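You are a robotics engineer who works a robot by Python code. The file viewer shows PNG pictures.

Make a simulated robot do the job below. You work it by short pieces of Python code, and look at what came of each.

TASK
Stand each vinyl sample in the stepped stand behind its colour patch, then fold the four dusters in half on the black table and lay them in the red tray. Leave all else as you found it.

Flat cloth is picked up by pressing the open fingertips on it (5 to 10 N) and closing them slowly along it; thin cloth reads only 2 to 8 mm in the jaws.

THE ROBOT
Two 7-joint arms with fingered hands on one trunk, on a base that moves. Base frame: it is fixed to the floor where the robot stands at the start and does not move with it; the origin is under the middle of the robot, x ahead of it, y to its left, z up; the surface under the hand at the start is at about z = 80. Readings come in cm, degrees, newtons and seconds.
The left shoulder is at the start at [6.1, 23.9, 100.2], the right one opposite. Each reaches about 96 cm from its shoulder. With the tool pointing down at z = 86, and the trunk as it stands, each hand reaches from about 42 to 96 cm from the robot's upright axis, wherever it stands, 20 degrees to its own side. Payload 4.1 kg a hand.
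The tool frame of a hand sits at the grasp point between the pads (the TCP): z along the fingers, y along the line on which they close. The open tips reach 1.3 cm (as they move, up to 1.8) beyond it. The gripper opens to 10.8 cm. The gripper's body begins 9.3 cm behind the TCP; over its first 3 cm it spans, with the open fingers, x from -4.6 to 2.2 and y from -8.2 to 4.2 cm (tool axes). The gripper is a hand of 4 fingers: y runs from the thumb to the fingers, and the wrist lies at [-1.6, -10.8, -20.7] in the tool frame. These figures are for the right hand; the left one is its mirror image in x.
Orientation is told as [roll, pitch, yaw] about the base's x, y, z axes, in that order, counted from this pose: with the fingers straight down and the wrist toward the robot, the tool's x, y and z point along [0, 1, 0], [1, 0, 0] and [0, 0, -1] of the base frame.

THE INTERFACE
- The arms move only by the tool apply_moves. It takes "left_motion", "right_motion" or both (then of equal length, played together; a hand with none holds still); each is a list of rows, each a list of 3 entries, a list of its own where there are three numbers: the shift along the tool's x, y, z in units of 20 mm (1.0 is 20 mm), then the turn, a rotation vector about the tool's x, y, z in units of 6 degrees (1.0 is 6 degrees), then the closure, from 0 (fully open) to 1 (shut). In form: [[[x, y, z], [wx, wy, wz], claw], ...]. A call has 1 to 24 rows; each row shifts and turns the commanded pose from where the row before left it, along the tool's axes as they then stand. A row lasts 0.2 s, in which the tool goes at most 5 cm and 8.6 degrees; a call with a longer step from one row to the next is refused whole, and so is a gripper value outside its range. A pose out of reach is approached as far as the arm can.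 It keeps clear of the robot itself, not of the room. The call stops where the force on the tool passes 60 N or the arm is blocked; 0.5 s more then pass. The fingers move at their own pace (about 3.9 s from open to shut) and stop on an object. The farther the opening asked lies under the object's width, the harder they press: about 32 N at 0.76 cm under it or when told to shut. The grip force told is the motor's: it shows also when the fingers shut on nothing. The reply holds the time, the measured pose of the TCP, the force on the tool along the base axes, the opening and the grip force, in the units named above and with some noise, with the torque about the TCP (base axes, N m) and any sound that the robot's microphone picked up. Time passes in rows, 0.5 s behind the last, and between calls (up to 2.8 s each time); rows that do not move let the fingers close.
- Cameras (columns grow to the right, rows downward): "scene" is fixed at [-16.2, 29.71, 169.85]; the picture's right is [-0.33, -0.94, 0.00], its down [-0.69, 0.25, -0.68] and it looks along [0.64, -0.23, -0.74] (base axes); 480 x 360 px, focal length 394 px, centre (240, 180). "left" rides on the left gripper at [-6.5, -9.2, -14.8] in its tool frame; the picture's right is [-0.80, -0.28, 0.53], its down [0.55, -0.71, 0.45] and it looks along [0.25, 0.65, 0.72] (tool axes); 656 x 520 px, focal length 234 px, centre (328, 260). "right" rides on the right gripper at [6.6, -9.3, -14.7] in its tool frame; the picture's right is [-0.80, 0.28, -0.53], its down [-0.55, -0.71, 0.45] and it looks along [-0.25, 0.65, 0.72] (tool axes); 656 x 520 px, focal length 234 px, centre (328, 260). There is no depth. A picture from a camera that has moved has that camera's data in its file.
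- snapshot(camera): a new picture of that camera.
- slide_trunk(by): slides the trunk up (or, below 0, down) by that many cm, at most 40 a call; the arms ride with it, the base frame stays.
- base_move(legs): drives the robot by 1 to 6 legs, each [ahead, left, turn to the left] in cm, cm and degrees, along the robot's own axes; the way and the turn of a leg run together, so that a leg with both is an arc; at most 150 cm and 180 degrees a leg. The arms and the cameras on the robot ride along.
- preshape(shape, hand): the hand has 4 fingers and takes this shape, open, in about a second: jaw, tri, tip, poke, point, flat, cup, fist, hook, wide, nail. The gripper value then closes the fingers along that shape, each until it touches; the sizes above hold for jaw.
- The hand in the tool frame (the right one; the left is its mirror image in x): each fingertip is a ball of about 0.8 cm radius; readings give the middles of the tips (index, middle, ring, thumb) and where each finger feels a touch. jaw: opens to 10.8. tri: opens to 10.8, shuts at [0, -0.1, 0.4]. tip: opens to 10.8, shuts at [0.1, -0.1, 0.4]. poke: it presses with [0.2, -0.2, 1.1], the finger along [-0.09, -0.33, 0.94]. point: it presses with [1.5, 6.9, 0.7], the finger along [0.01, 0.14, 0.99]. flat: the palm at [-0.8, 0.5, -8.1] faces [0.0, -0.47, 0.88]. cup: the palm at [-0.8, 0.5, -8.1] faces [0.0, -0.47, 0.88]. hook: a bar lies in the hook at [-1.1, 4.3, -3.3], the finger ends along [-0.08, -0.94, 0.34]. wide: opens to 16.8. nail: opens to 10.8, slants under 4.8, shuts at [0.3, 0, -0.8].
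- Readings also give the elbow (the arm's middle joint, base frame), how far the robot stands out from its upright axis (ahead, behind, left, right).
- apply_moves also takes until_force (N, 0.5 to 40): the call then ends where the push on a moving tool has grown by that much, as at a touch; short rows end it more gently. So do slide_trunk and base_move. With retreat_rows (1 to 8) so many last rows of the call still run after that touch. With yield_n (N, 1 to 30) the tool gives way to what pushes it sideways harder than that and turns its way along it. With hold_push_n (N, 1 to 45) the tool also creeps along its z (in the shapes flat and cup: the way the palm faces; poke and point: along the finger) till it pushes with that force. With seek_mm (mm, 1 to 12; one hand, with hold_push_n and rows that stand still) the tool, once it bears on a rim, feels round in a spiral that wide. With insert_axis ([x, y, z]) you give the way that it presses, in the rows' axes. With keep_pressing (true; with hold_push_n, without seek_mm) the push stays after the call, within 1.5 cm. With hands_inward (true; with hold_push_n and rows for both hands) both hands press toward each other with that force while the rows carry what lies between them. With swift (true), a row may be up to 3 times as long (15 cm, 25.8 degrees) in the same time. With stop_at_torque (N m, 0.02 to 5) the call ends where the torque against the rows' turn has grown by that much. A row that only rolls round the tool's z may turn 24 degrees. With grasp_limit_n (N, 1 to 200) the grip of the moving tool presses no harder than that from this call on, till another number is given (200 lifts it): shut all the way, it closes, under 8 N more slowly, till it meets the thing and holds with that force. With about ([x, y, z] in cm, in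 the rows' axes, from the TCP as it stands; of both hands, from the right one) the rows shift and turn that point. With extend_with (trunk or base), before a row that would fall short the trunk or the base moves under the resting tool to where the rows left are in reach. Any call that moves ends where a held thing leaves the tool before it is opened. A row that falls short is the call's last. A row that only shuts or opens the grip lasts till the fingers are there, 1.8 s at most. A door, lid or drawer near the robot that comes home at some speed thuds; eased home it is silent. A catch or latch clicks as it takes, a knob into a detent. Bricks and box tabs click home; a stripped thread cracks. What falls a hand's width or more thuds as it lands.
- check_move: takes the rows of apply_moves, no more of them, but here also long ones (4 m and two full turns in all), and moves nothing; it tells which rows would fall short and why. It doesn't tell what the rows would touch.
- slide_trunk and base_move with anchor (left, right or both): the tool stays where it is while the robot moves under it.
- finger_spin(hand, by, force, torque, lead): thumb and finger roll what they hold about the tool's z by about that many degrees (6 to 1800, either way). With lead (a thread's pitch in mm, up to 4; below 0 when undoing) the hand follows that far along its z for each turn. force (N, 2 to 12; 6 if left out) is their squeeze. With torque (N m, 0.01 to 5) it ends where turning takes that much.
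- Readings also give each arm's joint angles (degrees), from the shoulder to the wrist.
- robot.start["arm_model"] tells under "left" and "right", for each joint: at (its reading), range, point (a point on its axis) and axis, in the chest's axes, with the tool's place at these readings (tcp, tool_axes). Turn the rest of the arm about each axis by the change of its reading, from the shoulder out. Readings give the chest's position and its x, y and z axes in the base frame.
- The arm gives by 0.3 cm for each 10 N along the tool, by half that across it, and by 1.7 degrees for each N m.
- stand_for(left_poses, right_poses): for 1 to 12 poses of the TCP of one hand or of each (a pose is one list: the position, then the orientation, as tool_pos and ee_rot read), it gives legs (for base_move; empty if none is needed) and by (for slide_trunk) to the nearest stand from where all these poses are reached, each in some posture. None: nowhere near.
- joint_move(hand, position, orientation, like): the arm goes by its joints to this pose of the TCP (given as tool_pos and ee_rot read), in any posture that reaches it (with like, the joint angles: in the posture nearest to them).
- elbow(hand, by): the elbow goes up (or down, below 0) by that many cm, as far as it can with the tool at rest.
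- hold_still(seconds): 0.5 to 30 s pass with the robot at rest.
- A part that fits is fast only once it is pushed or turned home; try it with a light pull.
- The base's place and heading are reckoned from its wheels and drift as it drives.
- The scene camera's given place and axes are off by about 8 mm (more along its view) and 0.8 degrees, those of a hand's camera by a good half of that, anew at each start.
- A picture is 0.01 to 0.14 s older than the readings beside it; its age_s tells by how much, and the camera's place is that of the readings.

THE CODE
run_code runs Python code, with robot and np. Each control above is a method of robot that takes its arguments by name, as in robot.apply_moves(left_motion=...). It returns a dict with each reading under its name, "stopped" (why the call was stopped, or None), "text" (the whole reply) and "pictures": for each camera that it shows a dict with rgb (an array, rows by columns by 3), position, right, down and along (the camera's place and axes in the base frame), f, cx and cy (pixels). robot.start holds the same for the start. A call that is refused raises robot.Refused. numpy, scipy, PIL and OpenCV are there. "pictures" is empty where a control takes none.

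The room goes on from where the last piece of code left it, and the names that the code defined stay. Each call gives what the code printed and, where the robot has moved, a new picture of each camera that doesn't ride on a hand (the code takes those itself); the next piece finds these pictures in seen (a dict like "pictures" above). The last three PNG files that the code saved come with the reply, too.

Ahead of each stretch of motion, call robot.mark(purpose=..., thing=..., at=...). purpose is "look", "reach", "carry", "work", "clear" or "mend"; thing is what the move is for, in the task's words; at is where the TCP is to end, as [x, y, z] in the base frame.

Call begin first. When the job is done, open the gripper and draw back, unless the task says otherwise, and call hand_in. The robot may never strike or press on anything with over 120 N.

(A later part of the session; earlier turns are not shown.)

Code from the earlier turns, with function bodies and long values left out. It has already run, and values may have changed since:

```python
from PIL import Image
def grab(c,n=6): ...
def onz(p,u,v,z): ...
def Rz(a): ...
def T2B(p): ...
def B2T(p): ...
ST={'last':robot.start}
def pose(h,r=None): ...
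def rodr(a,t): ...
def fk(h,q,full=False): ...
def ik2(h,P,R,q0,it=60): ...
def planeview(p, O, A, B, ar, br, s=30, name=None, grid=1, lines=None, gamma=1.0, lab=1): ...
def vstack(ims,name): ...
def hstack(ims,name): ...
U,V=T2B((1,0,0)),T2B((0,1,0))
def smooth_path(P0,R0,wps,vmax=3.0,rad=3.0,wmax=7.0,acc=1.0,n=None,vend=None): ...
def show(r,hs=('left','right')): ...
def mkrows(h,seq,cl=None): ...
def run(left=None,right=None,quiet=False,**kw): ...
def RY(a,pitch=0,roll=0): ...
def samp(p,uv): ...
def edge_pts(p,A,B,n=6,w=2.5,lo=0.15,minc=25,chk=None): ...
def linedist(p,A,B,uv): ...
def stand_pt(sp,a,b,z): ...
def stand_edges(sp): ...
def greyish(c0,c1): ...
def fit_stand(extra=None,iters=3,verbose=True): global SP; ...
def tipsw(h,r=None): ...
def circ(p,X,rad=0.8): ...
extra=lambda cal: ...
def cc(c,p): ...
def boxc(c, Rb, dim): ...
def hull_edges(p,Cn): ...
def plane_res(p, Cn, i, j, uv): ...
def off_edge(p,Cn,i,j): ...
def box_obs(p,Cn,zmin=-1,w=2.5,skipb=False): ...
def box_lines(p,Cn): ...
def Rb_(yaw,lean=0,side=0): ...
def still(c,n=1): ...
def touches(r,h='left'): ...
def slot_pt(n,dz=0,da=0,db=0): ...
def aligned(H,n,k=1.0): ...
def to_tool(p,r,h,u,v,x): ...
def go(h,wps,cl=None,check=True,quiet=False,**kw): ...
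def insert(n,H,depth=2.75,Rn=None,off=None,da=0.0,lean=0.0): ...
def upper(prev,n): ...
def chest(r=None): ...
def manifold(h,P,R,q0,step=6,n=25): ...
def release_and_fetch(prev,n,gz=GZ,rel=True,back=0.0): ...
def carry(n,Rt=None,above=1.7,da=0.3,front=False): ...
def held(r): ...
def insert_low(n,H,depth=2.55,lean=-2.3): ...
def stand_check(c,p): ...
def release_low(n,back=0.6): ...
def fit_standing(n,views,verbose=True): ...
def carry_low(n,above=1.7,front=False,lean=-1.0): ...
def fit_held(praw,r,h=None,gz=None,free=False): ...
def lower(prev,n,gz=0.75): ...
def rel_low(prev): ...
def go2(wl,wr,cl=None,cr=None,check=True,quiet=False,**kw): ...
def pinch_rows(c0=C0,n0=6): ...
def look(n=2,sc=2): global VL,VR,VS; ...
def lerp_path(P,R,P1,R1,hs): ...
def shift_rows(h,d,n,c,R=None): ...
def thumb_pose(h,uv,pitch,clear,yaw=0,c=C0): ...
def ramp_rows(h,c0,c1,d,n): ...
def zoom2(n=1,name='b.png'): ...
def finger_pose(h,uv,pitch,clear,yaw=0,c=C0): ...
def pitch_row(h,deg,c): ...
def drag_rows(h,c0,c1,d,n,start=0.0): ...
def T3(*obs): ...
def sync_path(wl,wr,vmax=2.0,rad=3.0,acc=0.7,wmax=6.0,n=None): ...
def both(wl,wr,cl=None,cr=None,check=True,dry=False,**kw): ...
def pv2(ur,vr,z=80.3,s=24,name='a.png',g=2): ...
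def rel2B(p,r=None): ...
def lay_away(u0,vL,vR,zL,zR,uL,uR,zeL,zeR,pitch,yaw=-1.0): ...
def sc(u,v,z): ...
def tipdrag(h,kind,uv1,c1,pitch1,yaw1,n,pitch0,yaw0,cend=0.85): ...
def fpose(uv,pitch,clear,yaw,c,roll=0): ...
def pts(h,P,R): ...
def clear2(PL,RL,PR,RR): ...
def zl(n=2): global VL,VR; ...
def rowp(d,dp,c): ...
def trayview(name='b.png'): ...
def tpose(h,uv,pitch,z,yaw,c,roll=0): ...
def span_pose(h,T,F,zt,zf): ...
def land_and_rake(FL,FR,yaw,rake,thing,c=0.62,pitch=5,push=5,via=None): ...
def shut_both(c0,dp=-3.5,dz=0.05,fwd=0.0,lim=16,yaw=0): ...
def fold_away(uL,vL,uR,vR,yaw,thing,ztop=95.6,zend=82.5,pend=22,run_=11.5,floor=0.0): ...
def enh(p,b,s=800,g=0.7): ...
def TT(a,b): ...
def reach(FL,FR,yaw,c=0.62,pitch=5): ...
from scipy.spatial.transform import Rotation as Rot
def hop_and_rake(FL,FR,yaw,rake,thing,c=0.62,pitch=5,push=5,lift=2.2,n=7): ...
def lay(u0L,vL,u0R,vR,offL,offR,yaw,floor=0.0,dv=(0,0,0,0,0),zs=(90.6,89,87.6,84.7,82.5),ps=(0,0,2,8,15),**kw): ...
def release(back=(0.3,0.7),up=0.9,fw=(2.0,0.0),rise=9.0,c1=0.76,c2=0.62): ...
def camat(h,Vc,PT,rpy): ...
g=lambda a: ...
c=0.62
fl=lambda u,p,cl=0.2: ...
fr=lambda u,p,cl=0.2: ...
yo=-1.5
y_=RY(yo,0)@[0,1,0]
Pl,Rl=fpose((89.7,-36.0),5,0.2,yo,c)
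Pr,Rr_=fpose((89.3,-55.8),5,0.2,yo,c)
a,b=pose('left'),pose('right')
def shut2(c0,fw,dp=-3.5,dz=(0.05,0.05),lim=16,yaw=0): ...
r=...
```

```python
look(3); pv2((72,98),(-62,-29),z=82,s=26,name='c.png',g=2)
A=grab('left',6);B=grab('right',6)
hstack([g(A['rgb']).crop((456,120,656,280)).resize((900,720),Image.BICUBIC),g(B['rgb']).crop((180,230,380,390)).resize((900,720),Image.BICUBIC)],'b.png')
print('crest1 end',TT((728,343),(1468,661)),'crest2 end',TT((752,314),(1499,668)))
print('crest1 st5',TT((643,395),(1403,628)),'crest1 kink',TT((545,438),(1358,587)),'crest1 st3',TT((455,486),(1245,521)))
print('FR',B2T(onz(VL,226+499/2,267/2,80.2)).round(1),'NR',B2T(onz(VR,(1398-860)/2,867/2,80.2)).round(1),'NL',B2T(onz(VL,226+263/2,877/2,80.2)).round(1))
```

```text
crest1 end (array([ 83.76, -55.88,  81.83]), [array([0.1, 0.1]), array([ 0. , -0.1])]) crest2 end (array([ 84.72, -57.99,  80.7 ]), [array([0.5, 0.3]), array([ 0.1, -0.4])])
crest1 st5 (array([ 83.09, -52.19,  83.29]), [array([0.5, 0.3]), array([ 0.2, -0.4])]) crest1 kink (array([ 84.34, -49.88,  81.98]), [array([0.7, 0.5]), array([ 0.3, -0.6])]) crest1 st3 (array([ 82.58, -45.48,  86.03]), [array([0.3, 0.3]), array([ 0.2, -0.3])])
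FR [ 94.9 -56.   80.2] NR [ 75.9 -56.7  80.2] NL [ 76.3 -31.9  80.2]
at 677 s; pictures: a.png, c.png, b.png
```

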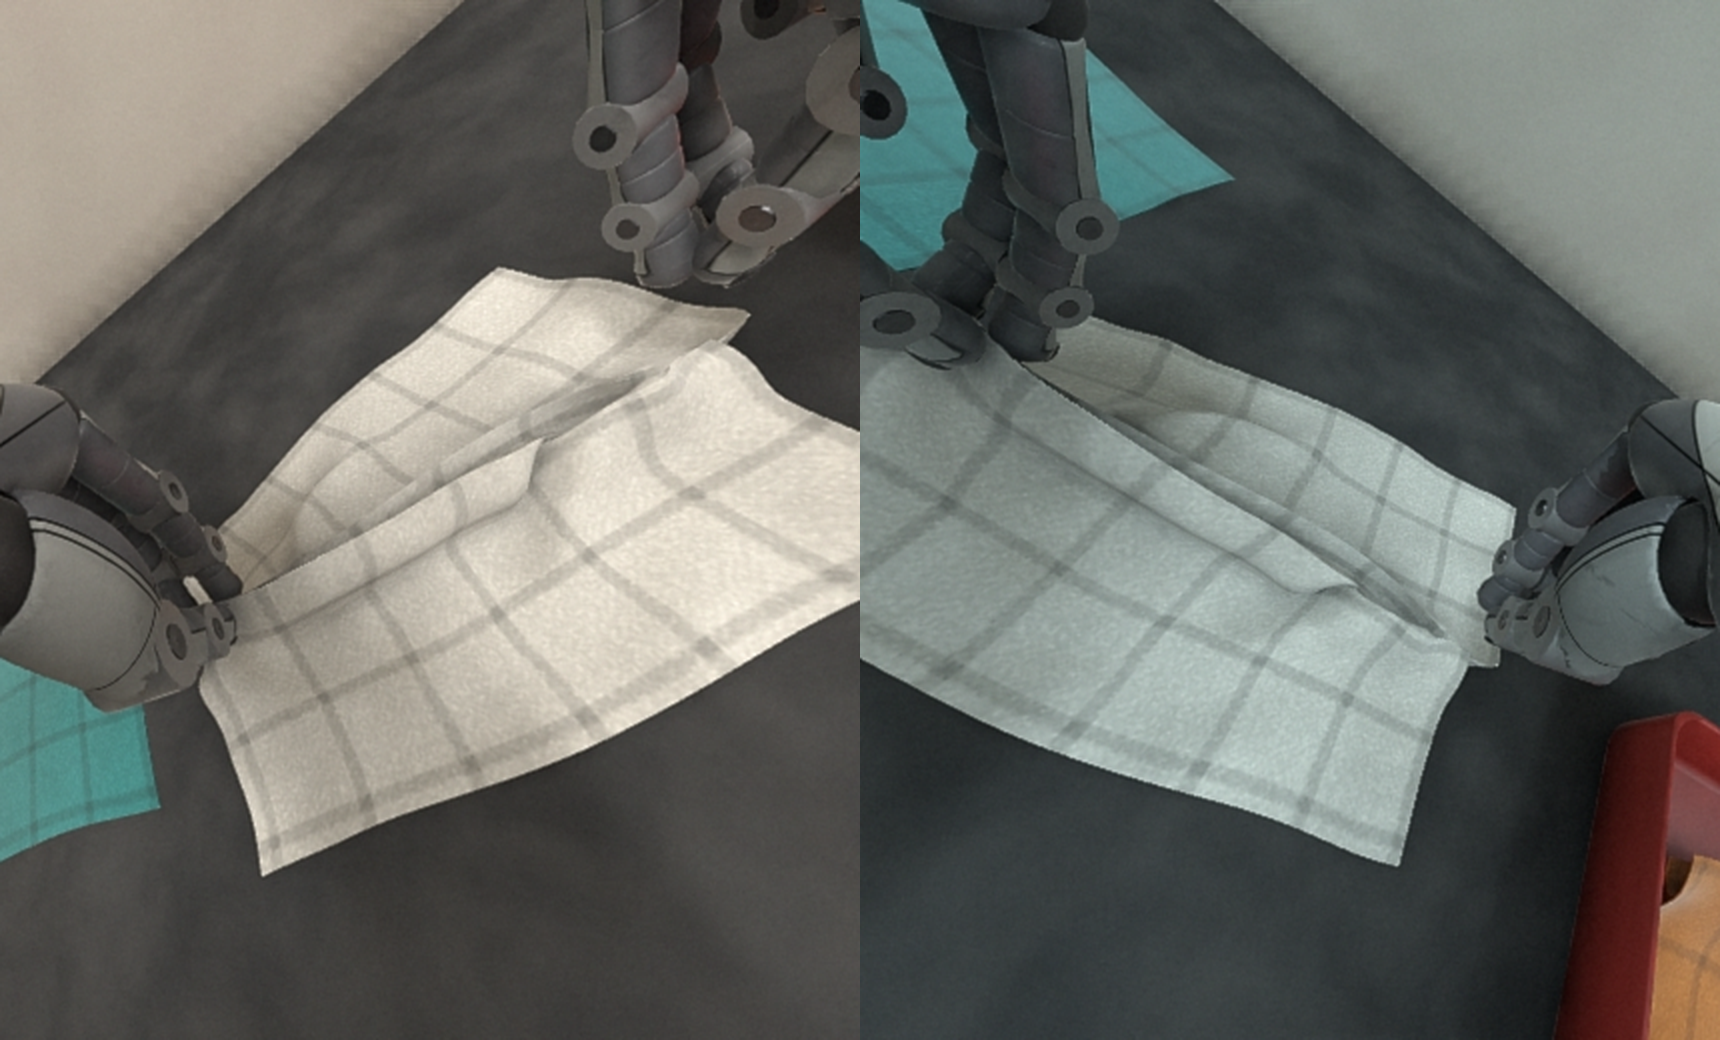

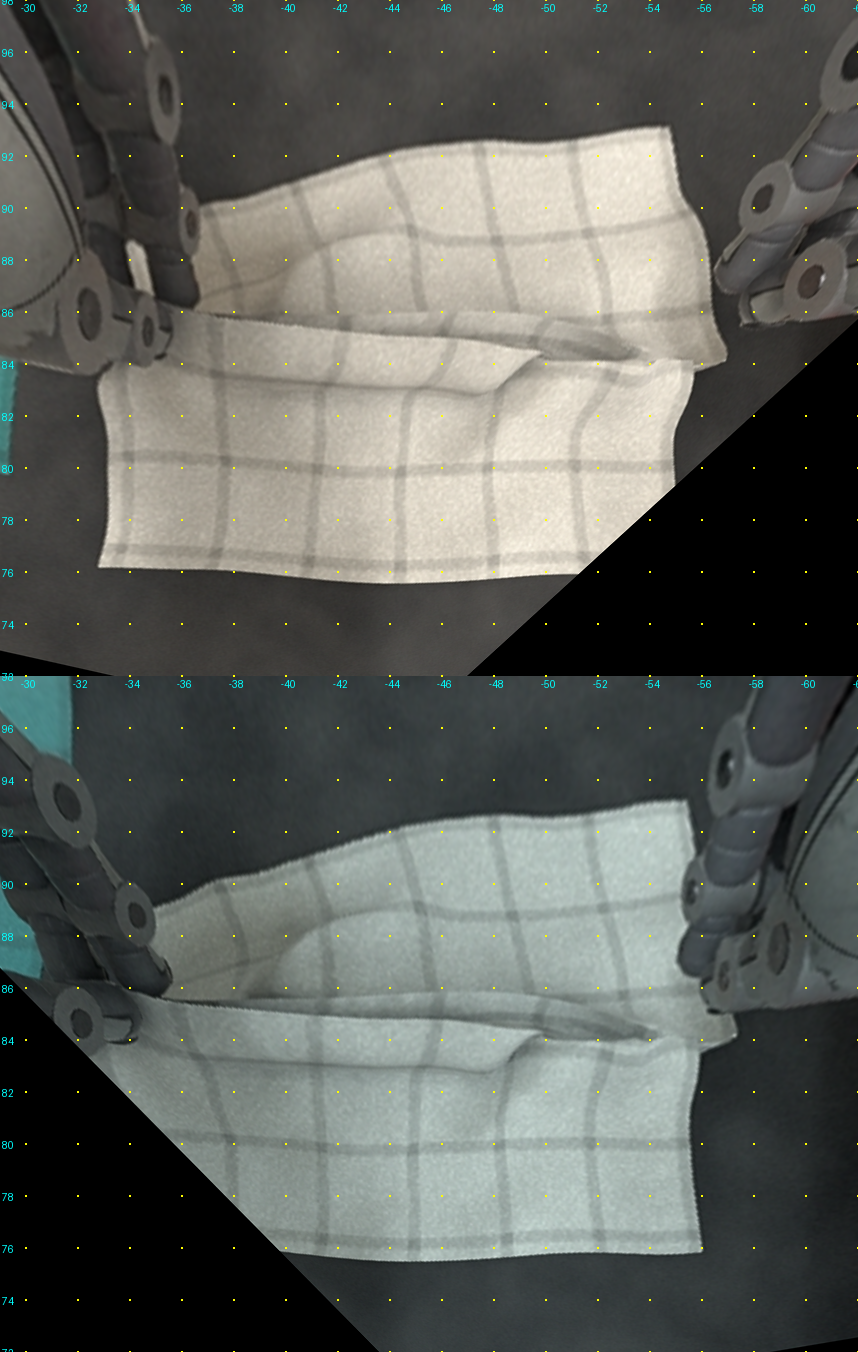

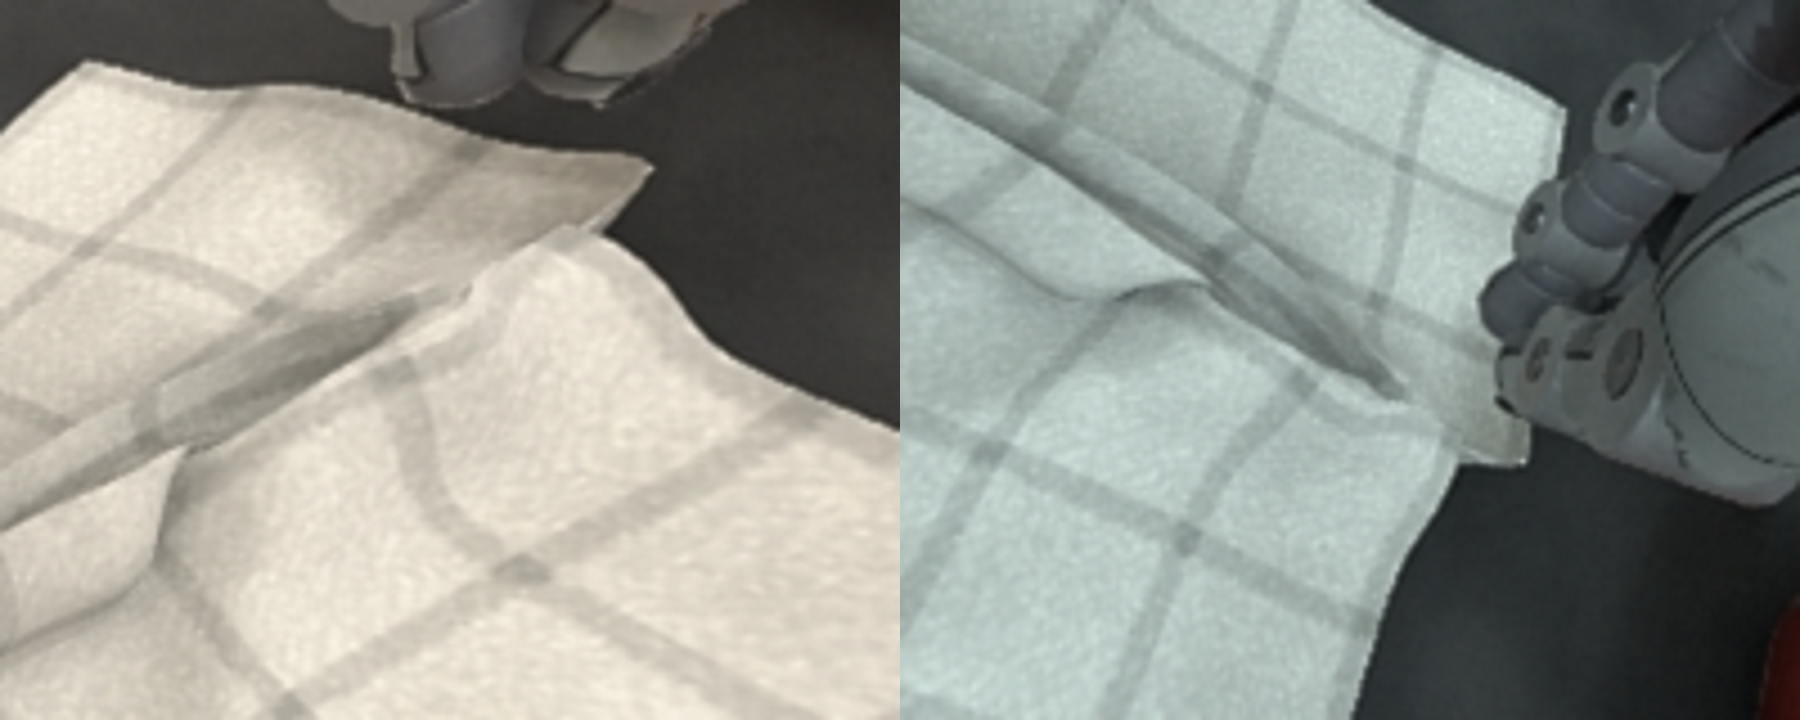

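```python
import inspect
look(2)
for h in ('left','right'):
    P,R=pose(h); print(h,B2T(P).round(1),ST['last'][h+'_fingertips'])
pv2((70,100),(-62,-28),z=80.3,s=24,name='b.png')
```

```text
left [ 83.8 -35.9  85.8] [[-1.03, 1.06, 0.36], [0.94, 0.99, 0.24], [2.73, -0.47, -7.11], [-0.17, -0.42, 0.11]]
right [ 84.7 -55.7  86. ] [[1.02, 0.75, 0.61], [-0.92, 0.37, 0.33], [-2.67, -0.82, -6.1], [0.16, -0.41, 0.26]]
at 677 s; pictures: a.png, b.png
```

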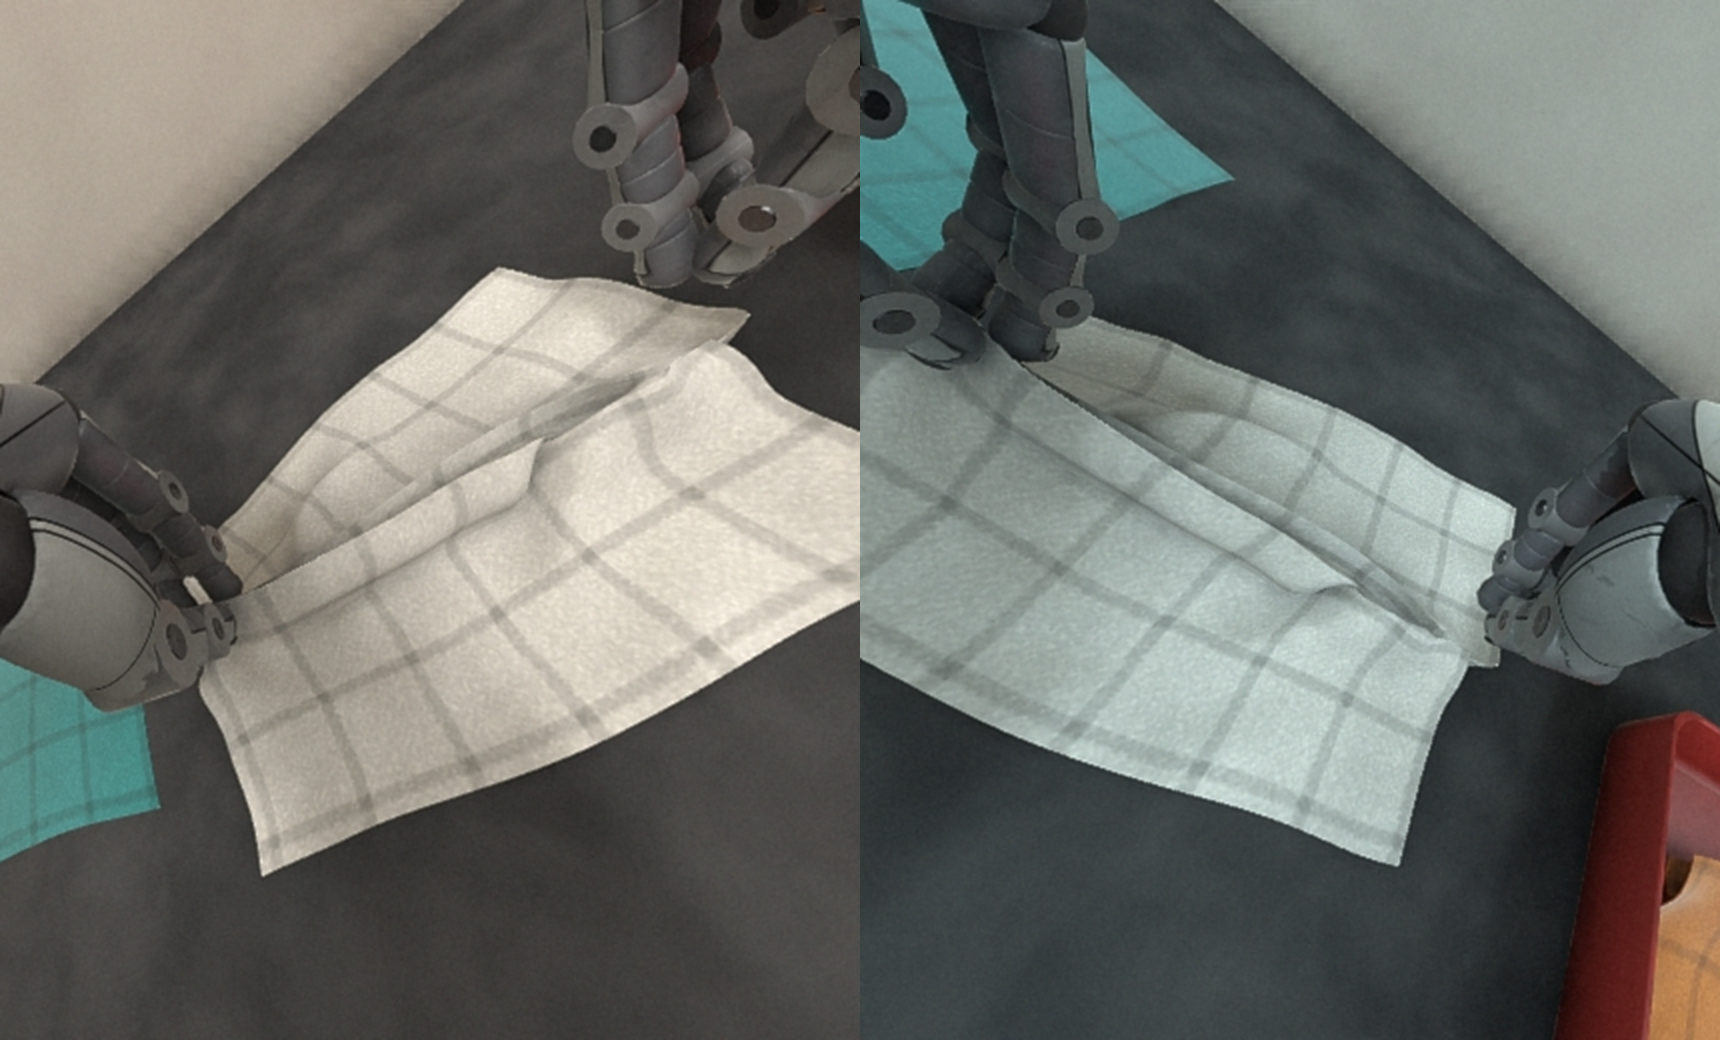

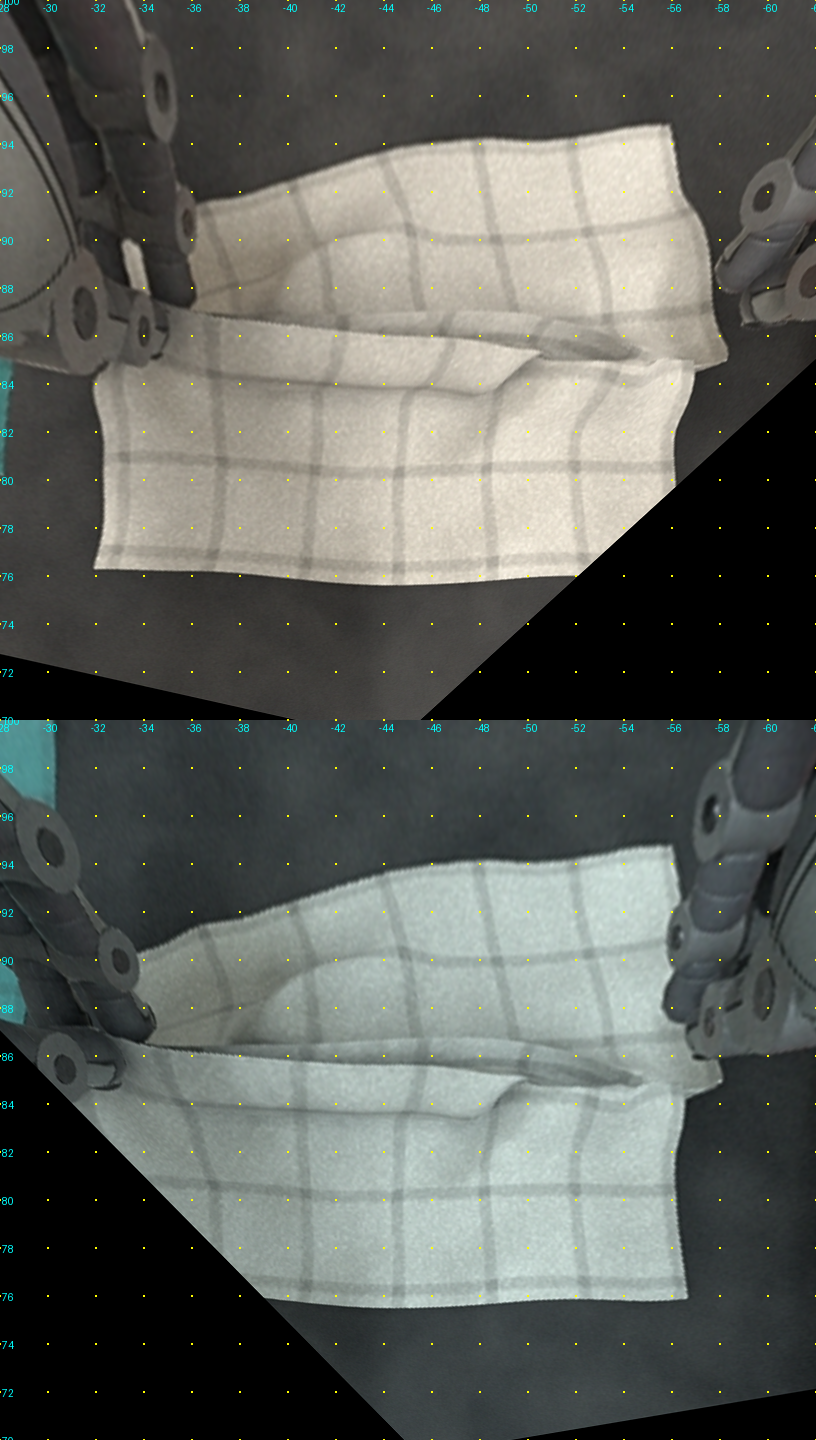

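```python
PL,RL=pose('left')
for roll in (0,5,8,12):
    for v in (-53,-53.5,-54):
        R=RY(yo,3,roll); P=T2B([84.2,v,81.7])
        print(roll,v,clear2(PL,RL,P,R),clear2(PL,RL,P+[0,0,4],R))
R=RY(yo,3,8); P=T2B([84.2,-53.5,81.7])
for nm,t in dict(idx=[0.9,6.1-5.3*0.68,0.4],mid=[-1,6.2-5.4*.68,.4],ring=[-2.8,6.2-5.4*.68,0],th=[-0.2,-6.1+5.2*.68,0.25]).items(): print(nm,B2T(P+R@t).round(1))
for a,b in [((715,343),(1440,648)),((748,315),(1498,665)),((548,440),(1350,585)),((635,395),(1398,635))]: print(np.round(TT(a,b)[0] if isinstance(TT(a,b),tuple) else TT(a,b),1))
```

```text
0 -53 (-0.1, 'cam', 'cam') (-1.6, 'cam', 'cam')
0 -53.5 (0.3, 'cam', 'cam') (-1.1, 'cam', 'cam')
0 -54 (0.7, 'cam', 'cam') (-0.6, 'cam', 'cam')
5 -53 (0.7, 'cam', 'cam') (-0.2, 'cam', 'cam')
5 -53.5 (1.1, 'cam', 'cam') (0.3, 'cam', 'cam')
5 -54 (1.5, 'cam', 'cam') (0.8, 'cam', 'cam')
8 -53 (1.3, 'cam', 'cam') (0.6, 'cam', 'cam')
8 -53.5 (1.7, 'cam', 'cam') (1.1, 'cam', 'cam')
8 -54 (2.2, 'cam', 'cam') (1.6, 'cam', 'cam')
12 -53 (2.2, 'cam', 'cam') (1.8, 'cam', 'cam')
12 -53.5 (2.7, 'cam', 'cam') (2.3, 'cam', 'cam')
12 -54 (3.2, 'cam', 'cam') (2.8, 'cam', 'cam')
idx [ 86.7 -52.6  81.3]
mid [ 86.7 -54.5  81. ]
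ring [ 86.6 -56.3  81.2]
th [ 81.6 -53.6  81.6]
[ 82.5 -53.5  84.8]
[ 84.8 -57.9  80.8]
[ 83.8 -49.5  82.9]
[ 83.  -52.1  83.2]
at 677 s; pictures: none, as the robot has not moved
```

```python
R=RY(yo,3,8); P=T2B([84.2,-53.5,81.75])
robot.mark(purpose='mend',thing='white duster',at=[float(x) for x in P])
P0,R0=pose('right')
seq=smooth_path(P0,R0,[(T2B([84.3,-53.7,86.0]),R)],n=7)
rows=mkrows('right',seq,np.linspace(1.0,0.64,8)[1:])
rows+=[[list(map(float,R.T@np.array(d)/2)),[0,0,0],0.64] for d in [(P-T2B([84.3,-53.7,86.0]))*w for w in (0.1,0.22,0.28,0.22,0.12,0.06)]]
print(robot.check_move(right_motion=rows)['text'])
r=run(right=rows)
print(B2T(pose('right')[0]).round(1), r['right_fingertips'])
look(2)
```

```text
every row is in reach
right fingertips at the last pose, as now bent (base frame): [[94.7, -31.5, 81.3], [94.9, -33.5, 81.3], [94.6, -36.3, 87.7], [93.9, -32.5, 81.5]]
t 680.5 stopped: None
right T [ 84.21 -53.57  81.72] rot [7.7, 3.0, 11.7] F [-0.8, 0.4, 0.1] w 3.86 gf 0.0 q [94, 28, -77, 69, -111, 68, -111]
[ 84.2 -53.6  81.7] [[0.99, 2.74, 0.37], [-0.9, 2.74, 0.35], [-2.68, -0.78, -5.96], [-0.26, -2.81, 0.31]]
at 681 s; pictures: scene, a.png
```

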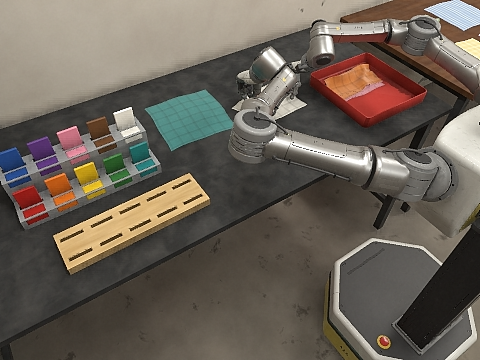

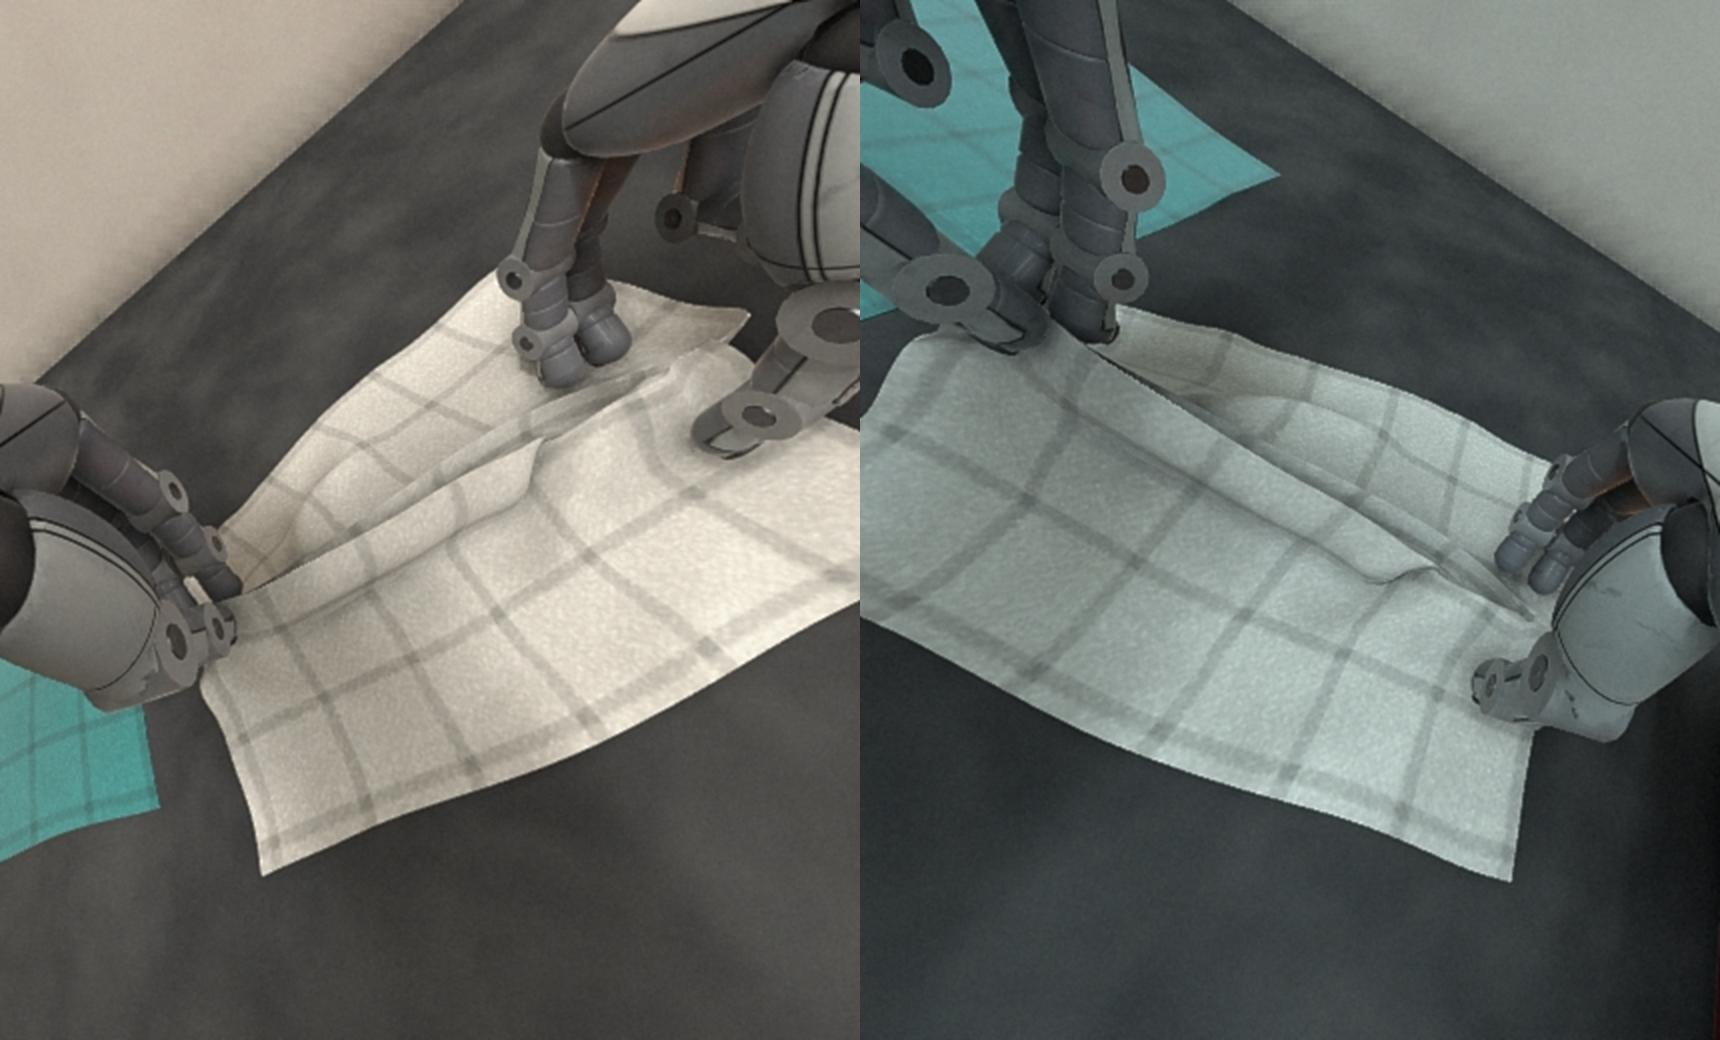

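```python
robot.mark(purpose='work',thing='white duster',at=[float(x) for x in pose('right')[0]])
cs=list(np.minimum(1,0.64+0.05*np.arange(1,9)))
R=pose('right')[1]
rows=[[[0,0,0],[0,0,0],float(c)] for c in cs]+still(1.0,3)
r=run(right=rows,grasp_limit_n=16)
print(r['right_fingertips'])
look(2)
```

```text
t 684.4 stopped: None
right T [ 84.2  -53.51  81.77] rot [7.7, 2.9, 11.7] F [-0.9, -0.3, 1.3] w 0.86 gf 16.1 q [94, 28, -77, 69, -111, 68, -111]
  | left_mean force: [0.56, -2.66, -1.71]
  | right_mean force: [-0.97, 0.13, 0.2]
[[0.88, 1.05, 0.44], [-1.0, 0.93, 0.3], [-2.65, -0.41, -7.13], [0.19, -0.21, 0.0]]
at 684 s; pictures: scene, a.png
```

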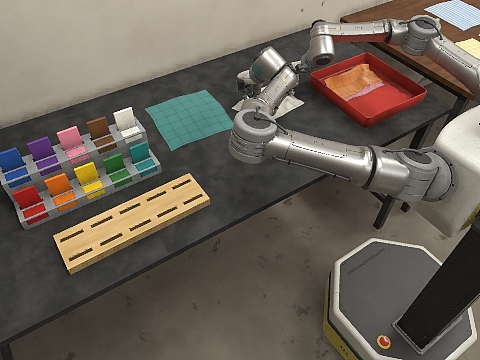

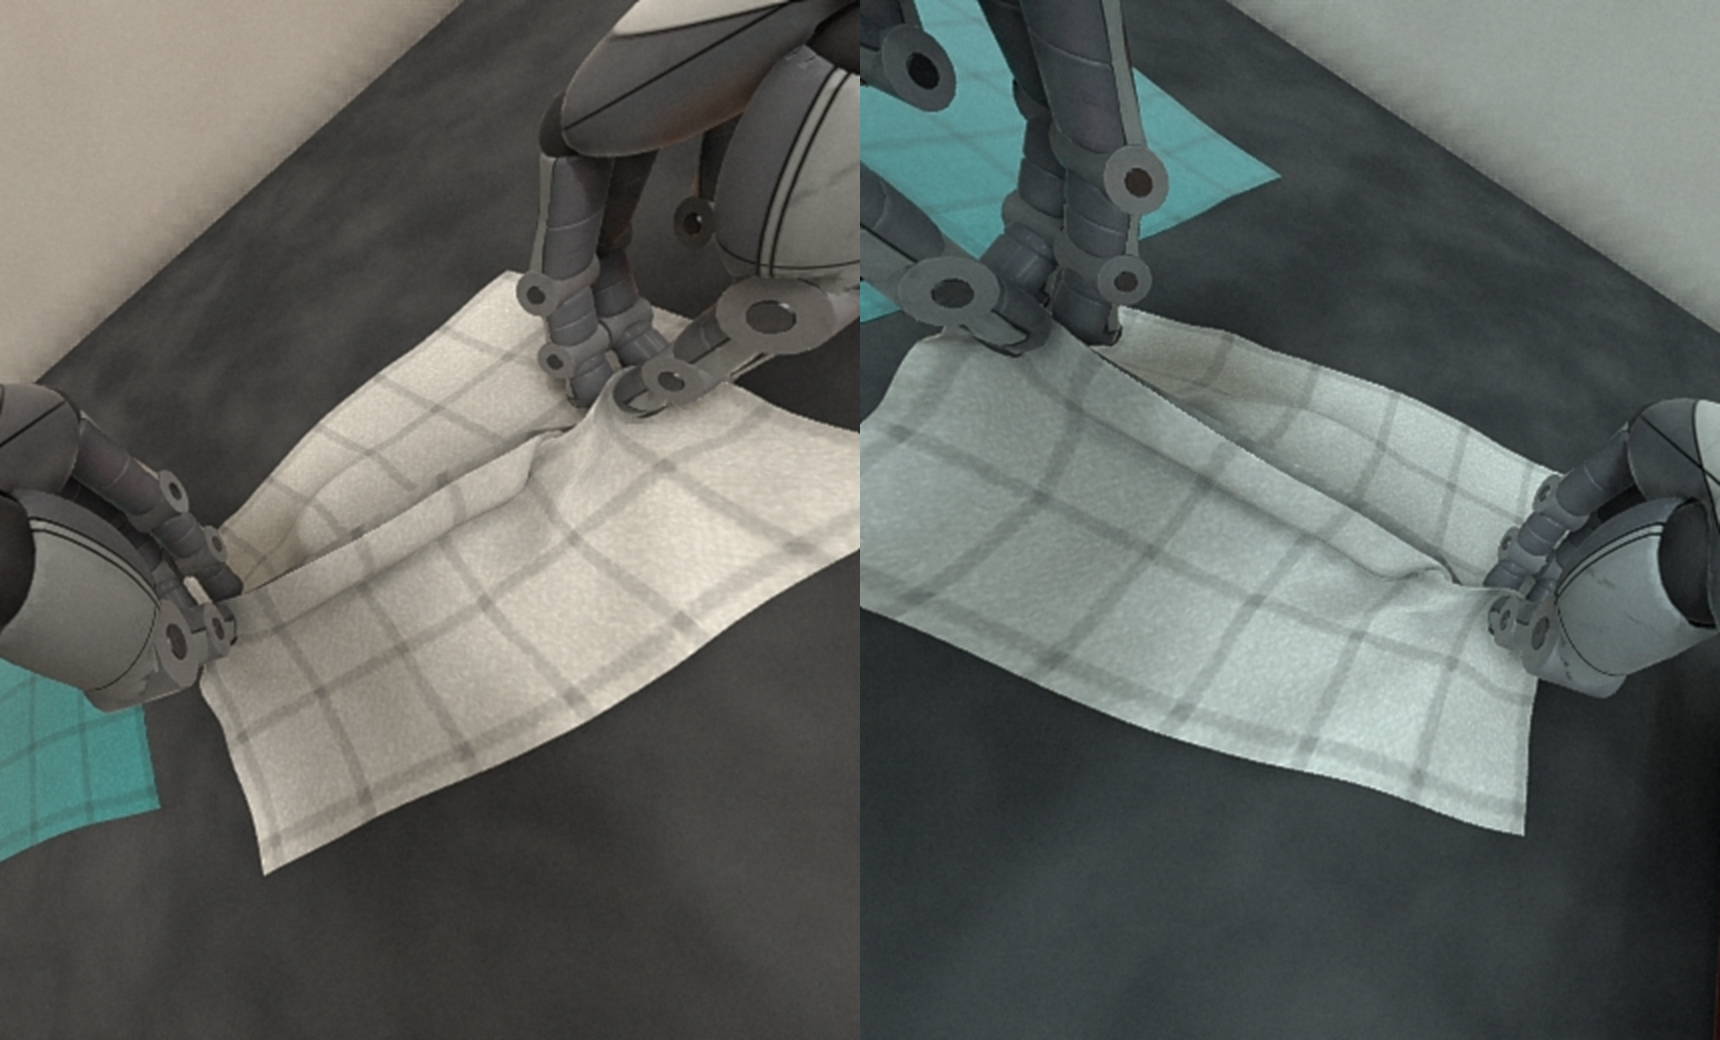

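```python
wl=[(T2B([83.6,-35.8,87.5]),RY(yo,0,-2)),(T2B([80,-35.8,96.5]),RY(yo,0,-4))]
wr=[(T2B([83.6,-53.6,87.0]),RY(yo,1,7)),(T2B([79.6,-53.7,96.5]),RY(yo,0,5))]
print([clear2(*a,*b) for a,b in zip(wl,wr)])
robot.mark(purpose='work',thing='white duster',at=[float(x) for x in wl[-1][0]])
r=both(wl,wr,1.0,1.0,vmax=1.5,acc=0.45,rad=2)
look(2)
```

```text
[(1.5, 'cam', 'cam'), (1.6, 'cam', 'cam')]
t 687.6 stopped: None
left T [ 80.04 -35.81  96.46] rot [-4.1, -0.1, 11.9] F [-0.6, 0.2, -1.7] w 0.66 gf 16.6 q [92, 76, -75, 115, 76, -69, 66]
right T [ 79.66 -53.76  96.5 ] rot [5.4, 0.4, 12.1] F [-1.4, 1.4, -0.8] w 0.53 gf 16.1 q [105, 33, -73, 76, -104, 79, -111]
at 688 s; pictures: scene, a.png
```

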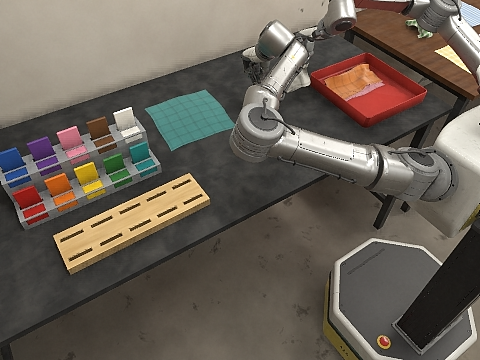

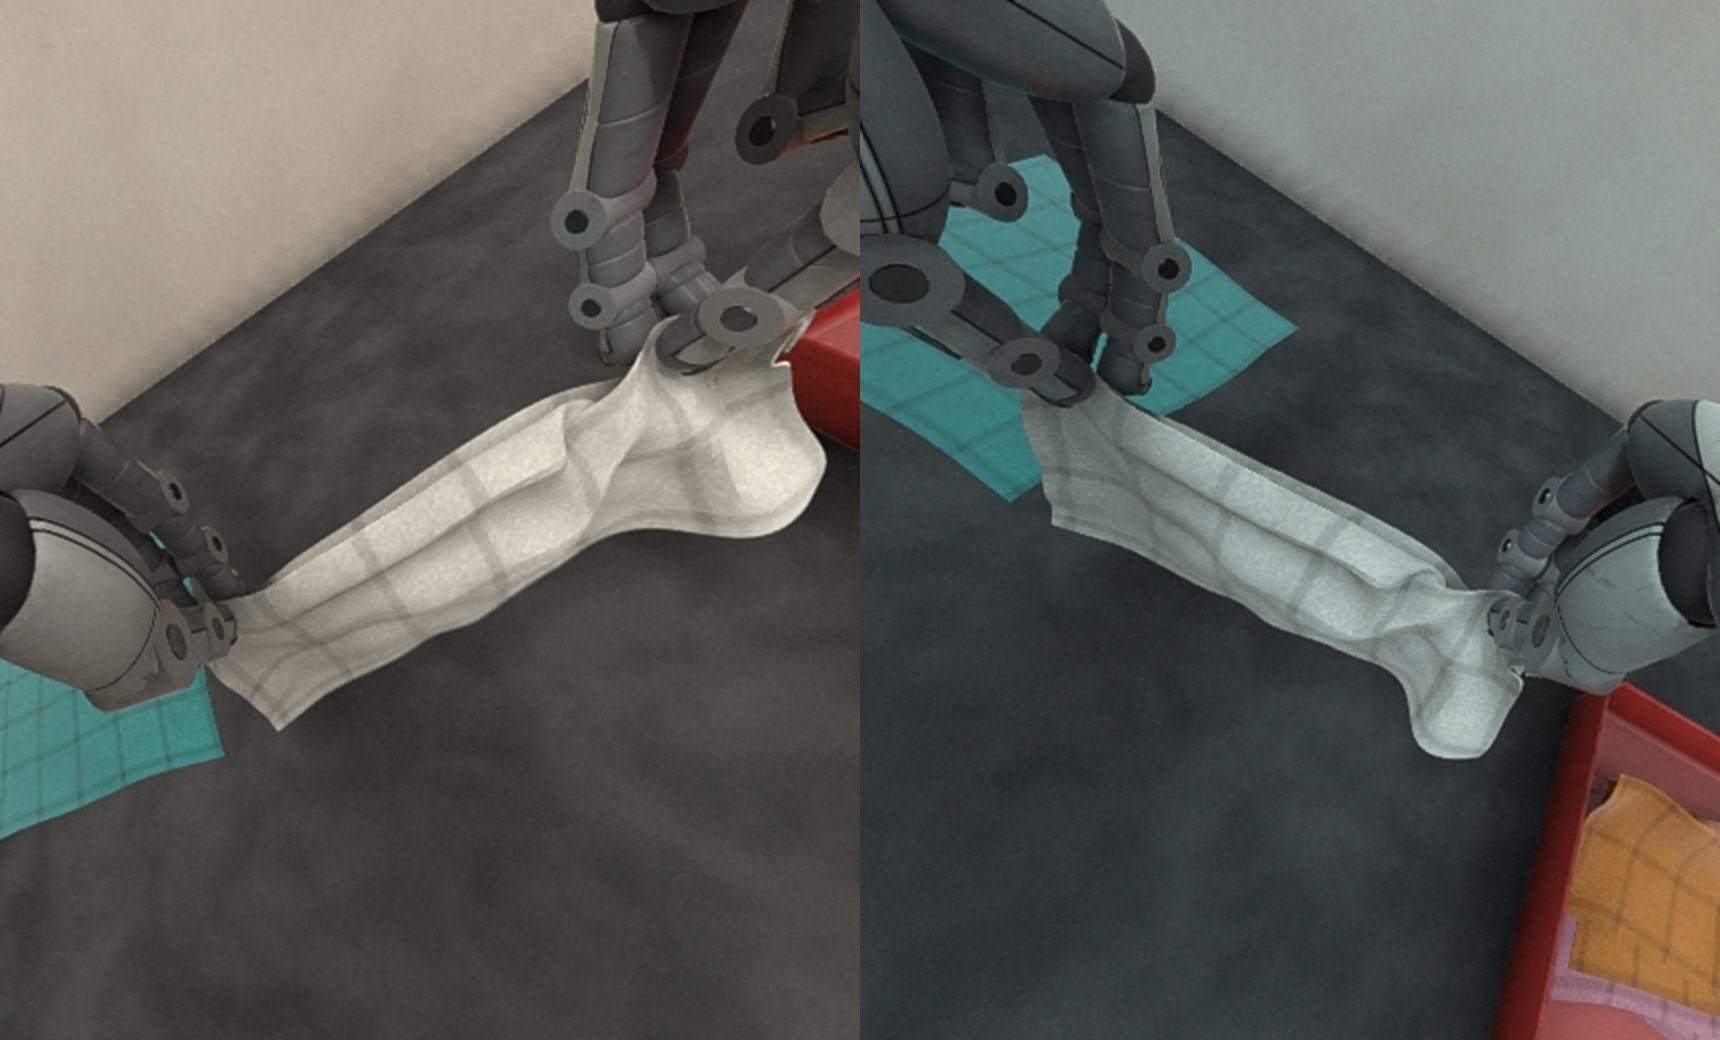

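```python
for a,b in [((278,730),(1052,523)),((825,462),(1480,757)),((760,537),(1425,752)),((440,637),(1215,600)),((605,537),(1345,655))]: print(np.round(TT(a,b)[0] if isinstance(TT(a,b),tuple) else TT(a,b),1), TT(a,b)[1] if isinstance(TT(a,b),tuple) else '')
Image.fromarray(VS['rgb'].astype(np.uint8)).crop((220,10,340,110)).resize((1200,1000),Image.LANCZOS).save('b.png')
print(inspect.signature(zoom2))
hstack([Image.fromarray(VL['rgb'].astype(np.uint8)).crop((480,130,656,290)).resize((880,800),Image.LANCZOS),Image.fromarray(VR['rgb'].astype(np.uint8)).crop((200,240,376,400)).resize((880,800),Image.LANCZOS)],'c.png')
```

```text
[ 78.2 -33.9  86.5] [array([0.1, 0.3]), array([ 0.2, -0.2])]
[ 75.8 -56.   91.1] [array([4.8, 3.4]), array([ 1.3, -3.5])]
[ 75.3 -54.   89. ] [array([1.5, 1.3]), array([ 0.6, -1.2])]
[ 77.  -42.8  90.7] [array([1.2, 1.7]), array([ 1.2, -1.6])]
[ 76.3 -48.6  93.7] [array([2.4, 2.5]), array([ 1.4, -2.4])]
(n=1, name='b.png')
at 688 s; pictures: b.png, c.png
```

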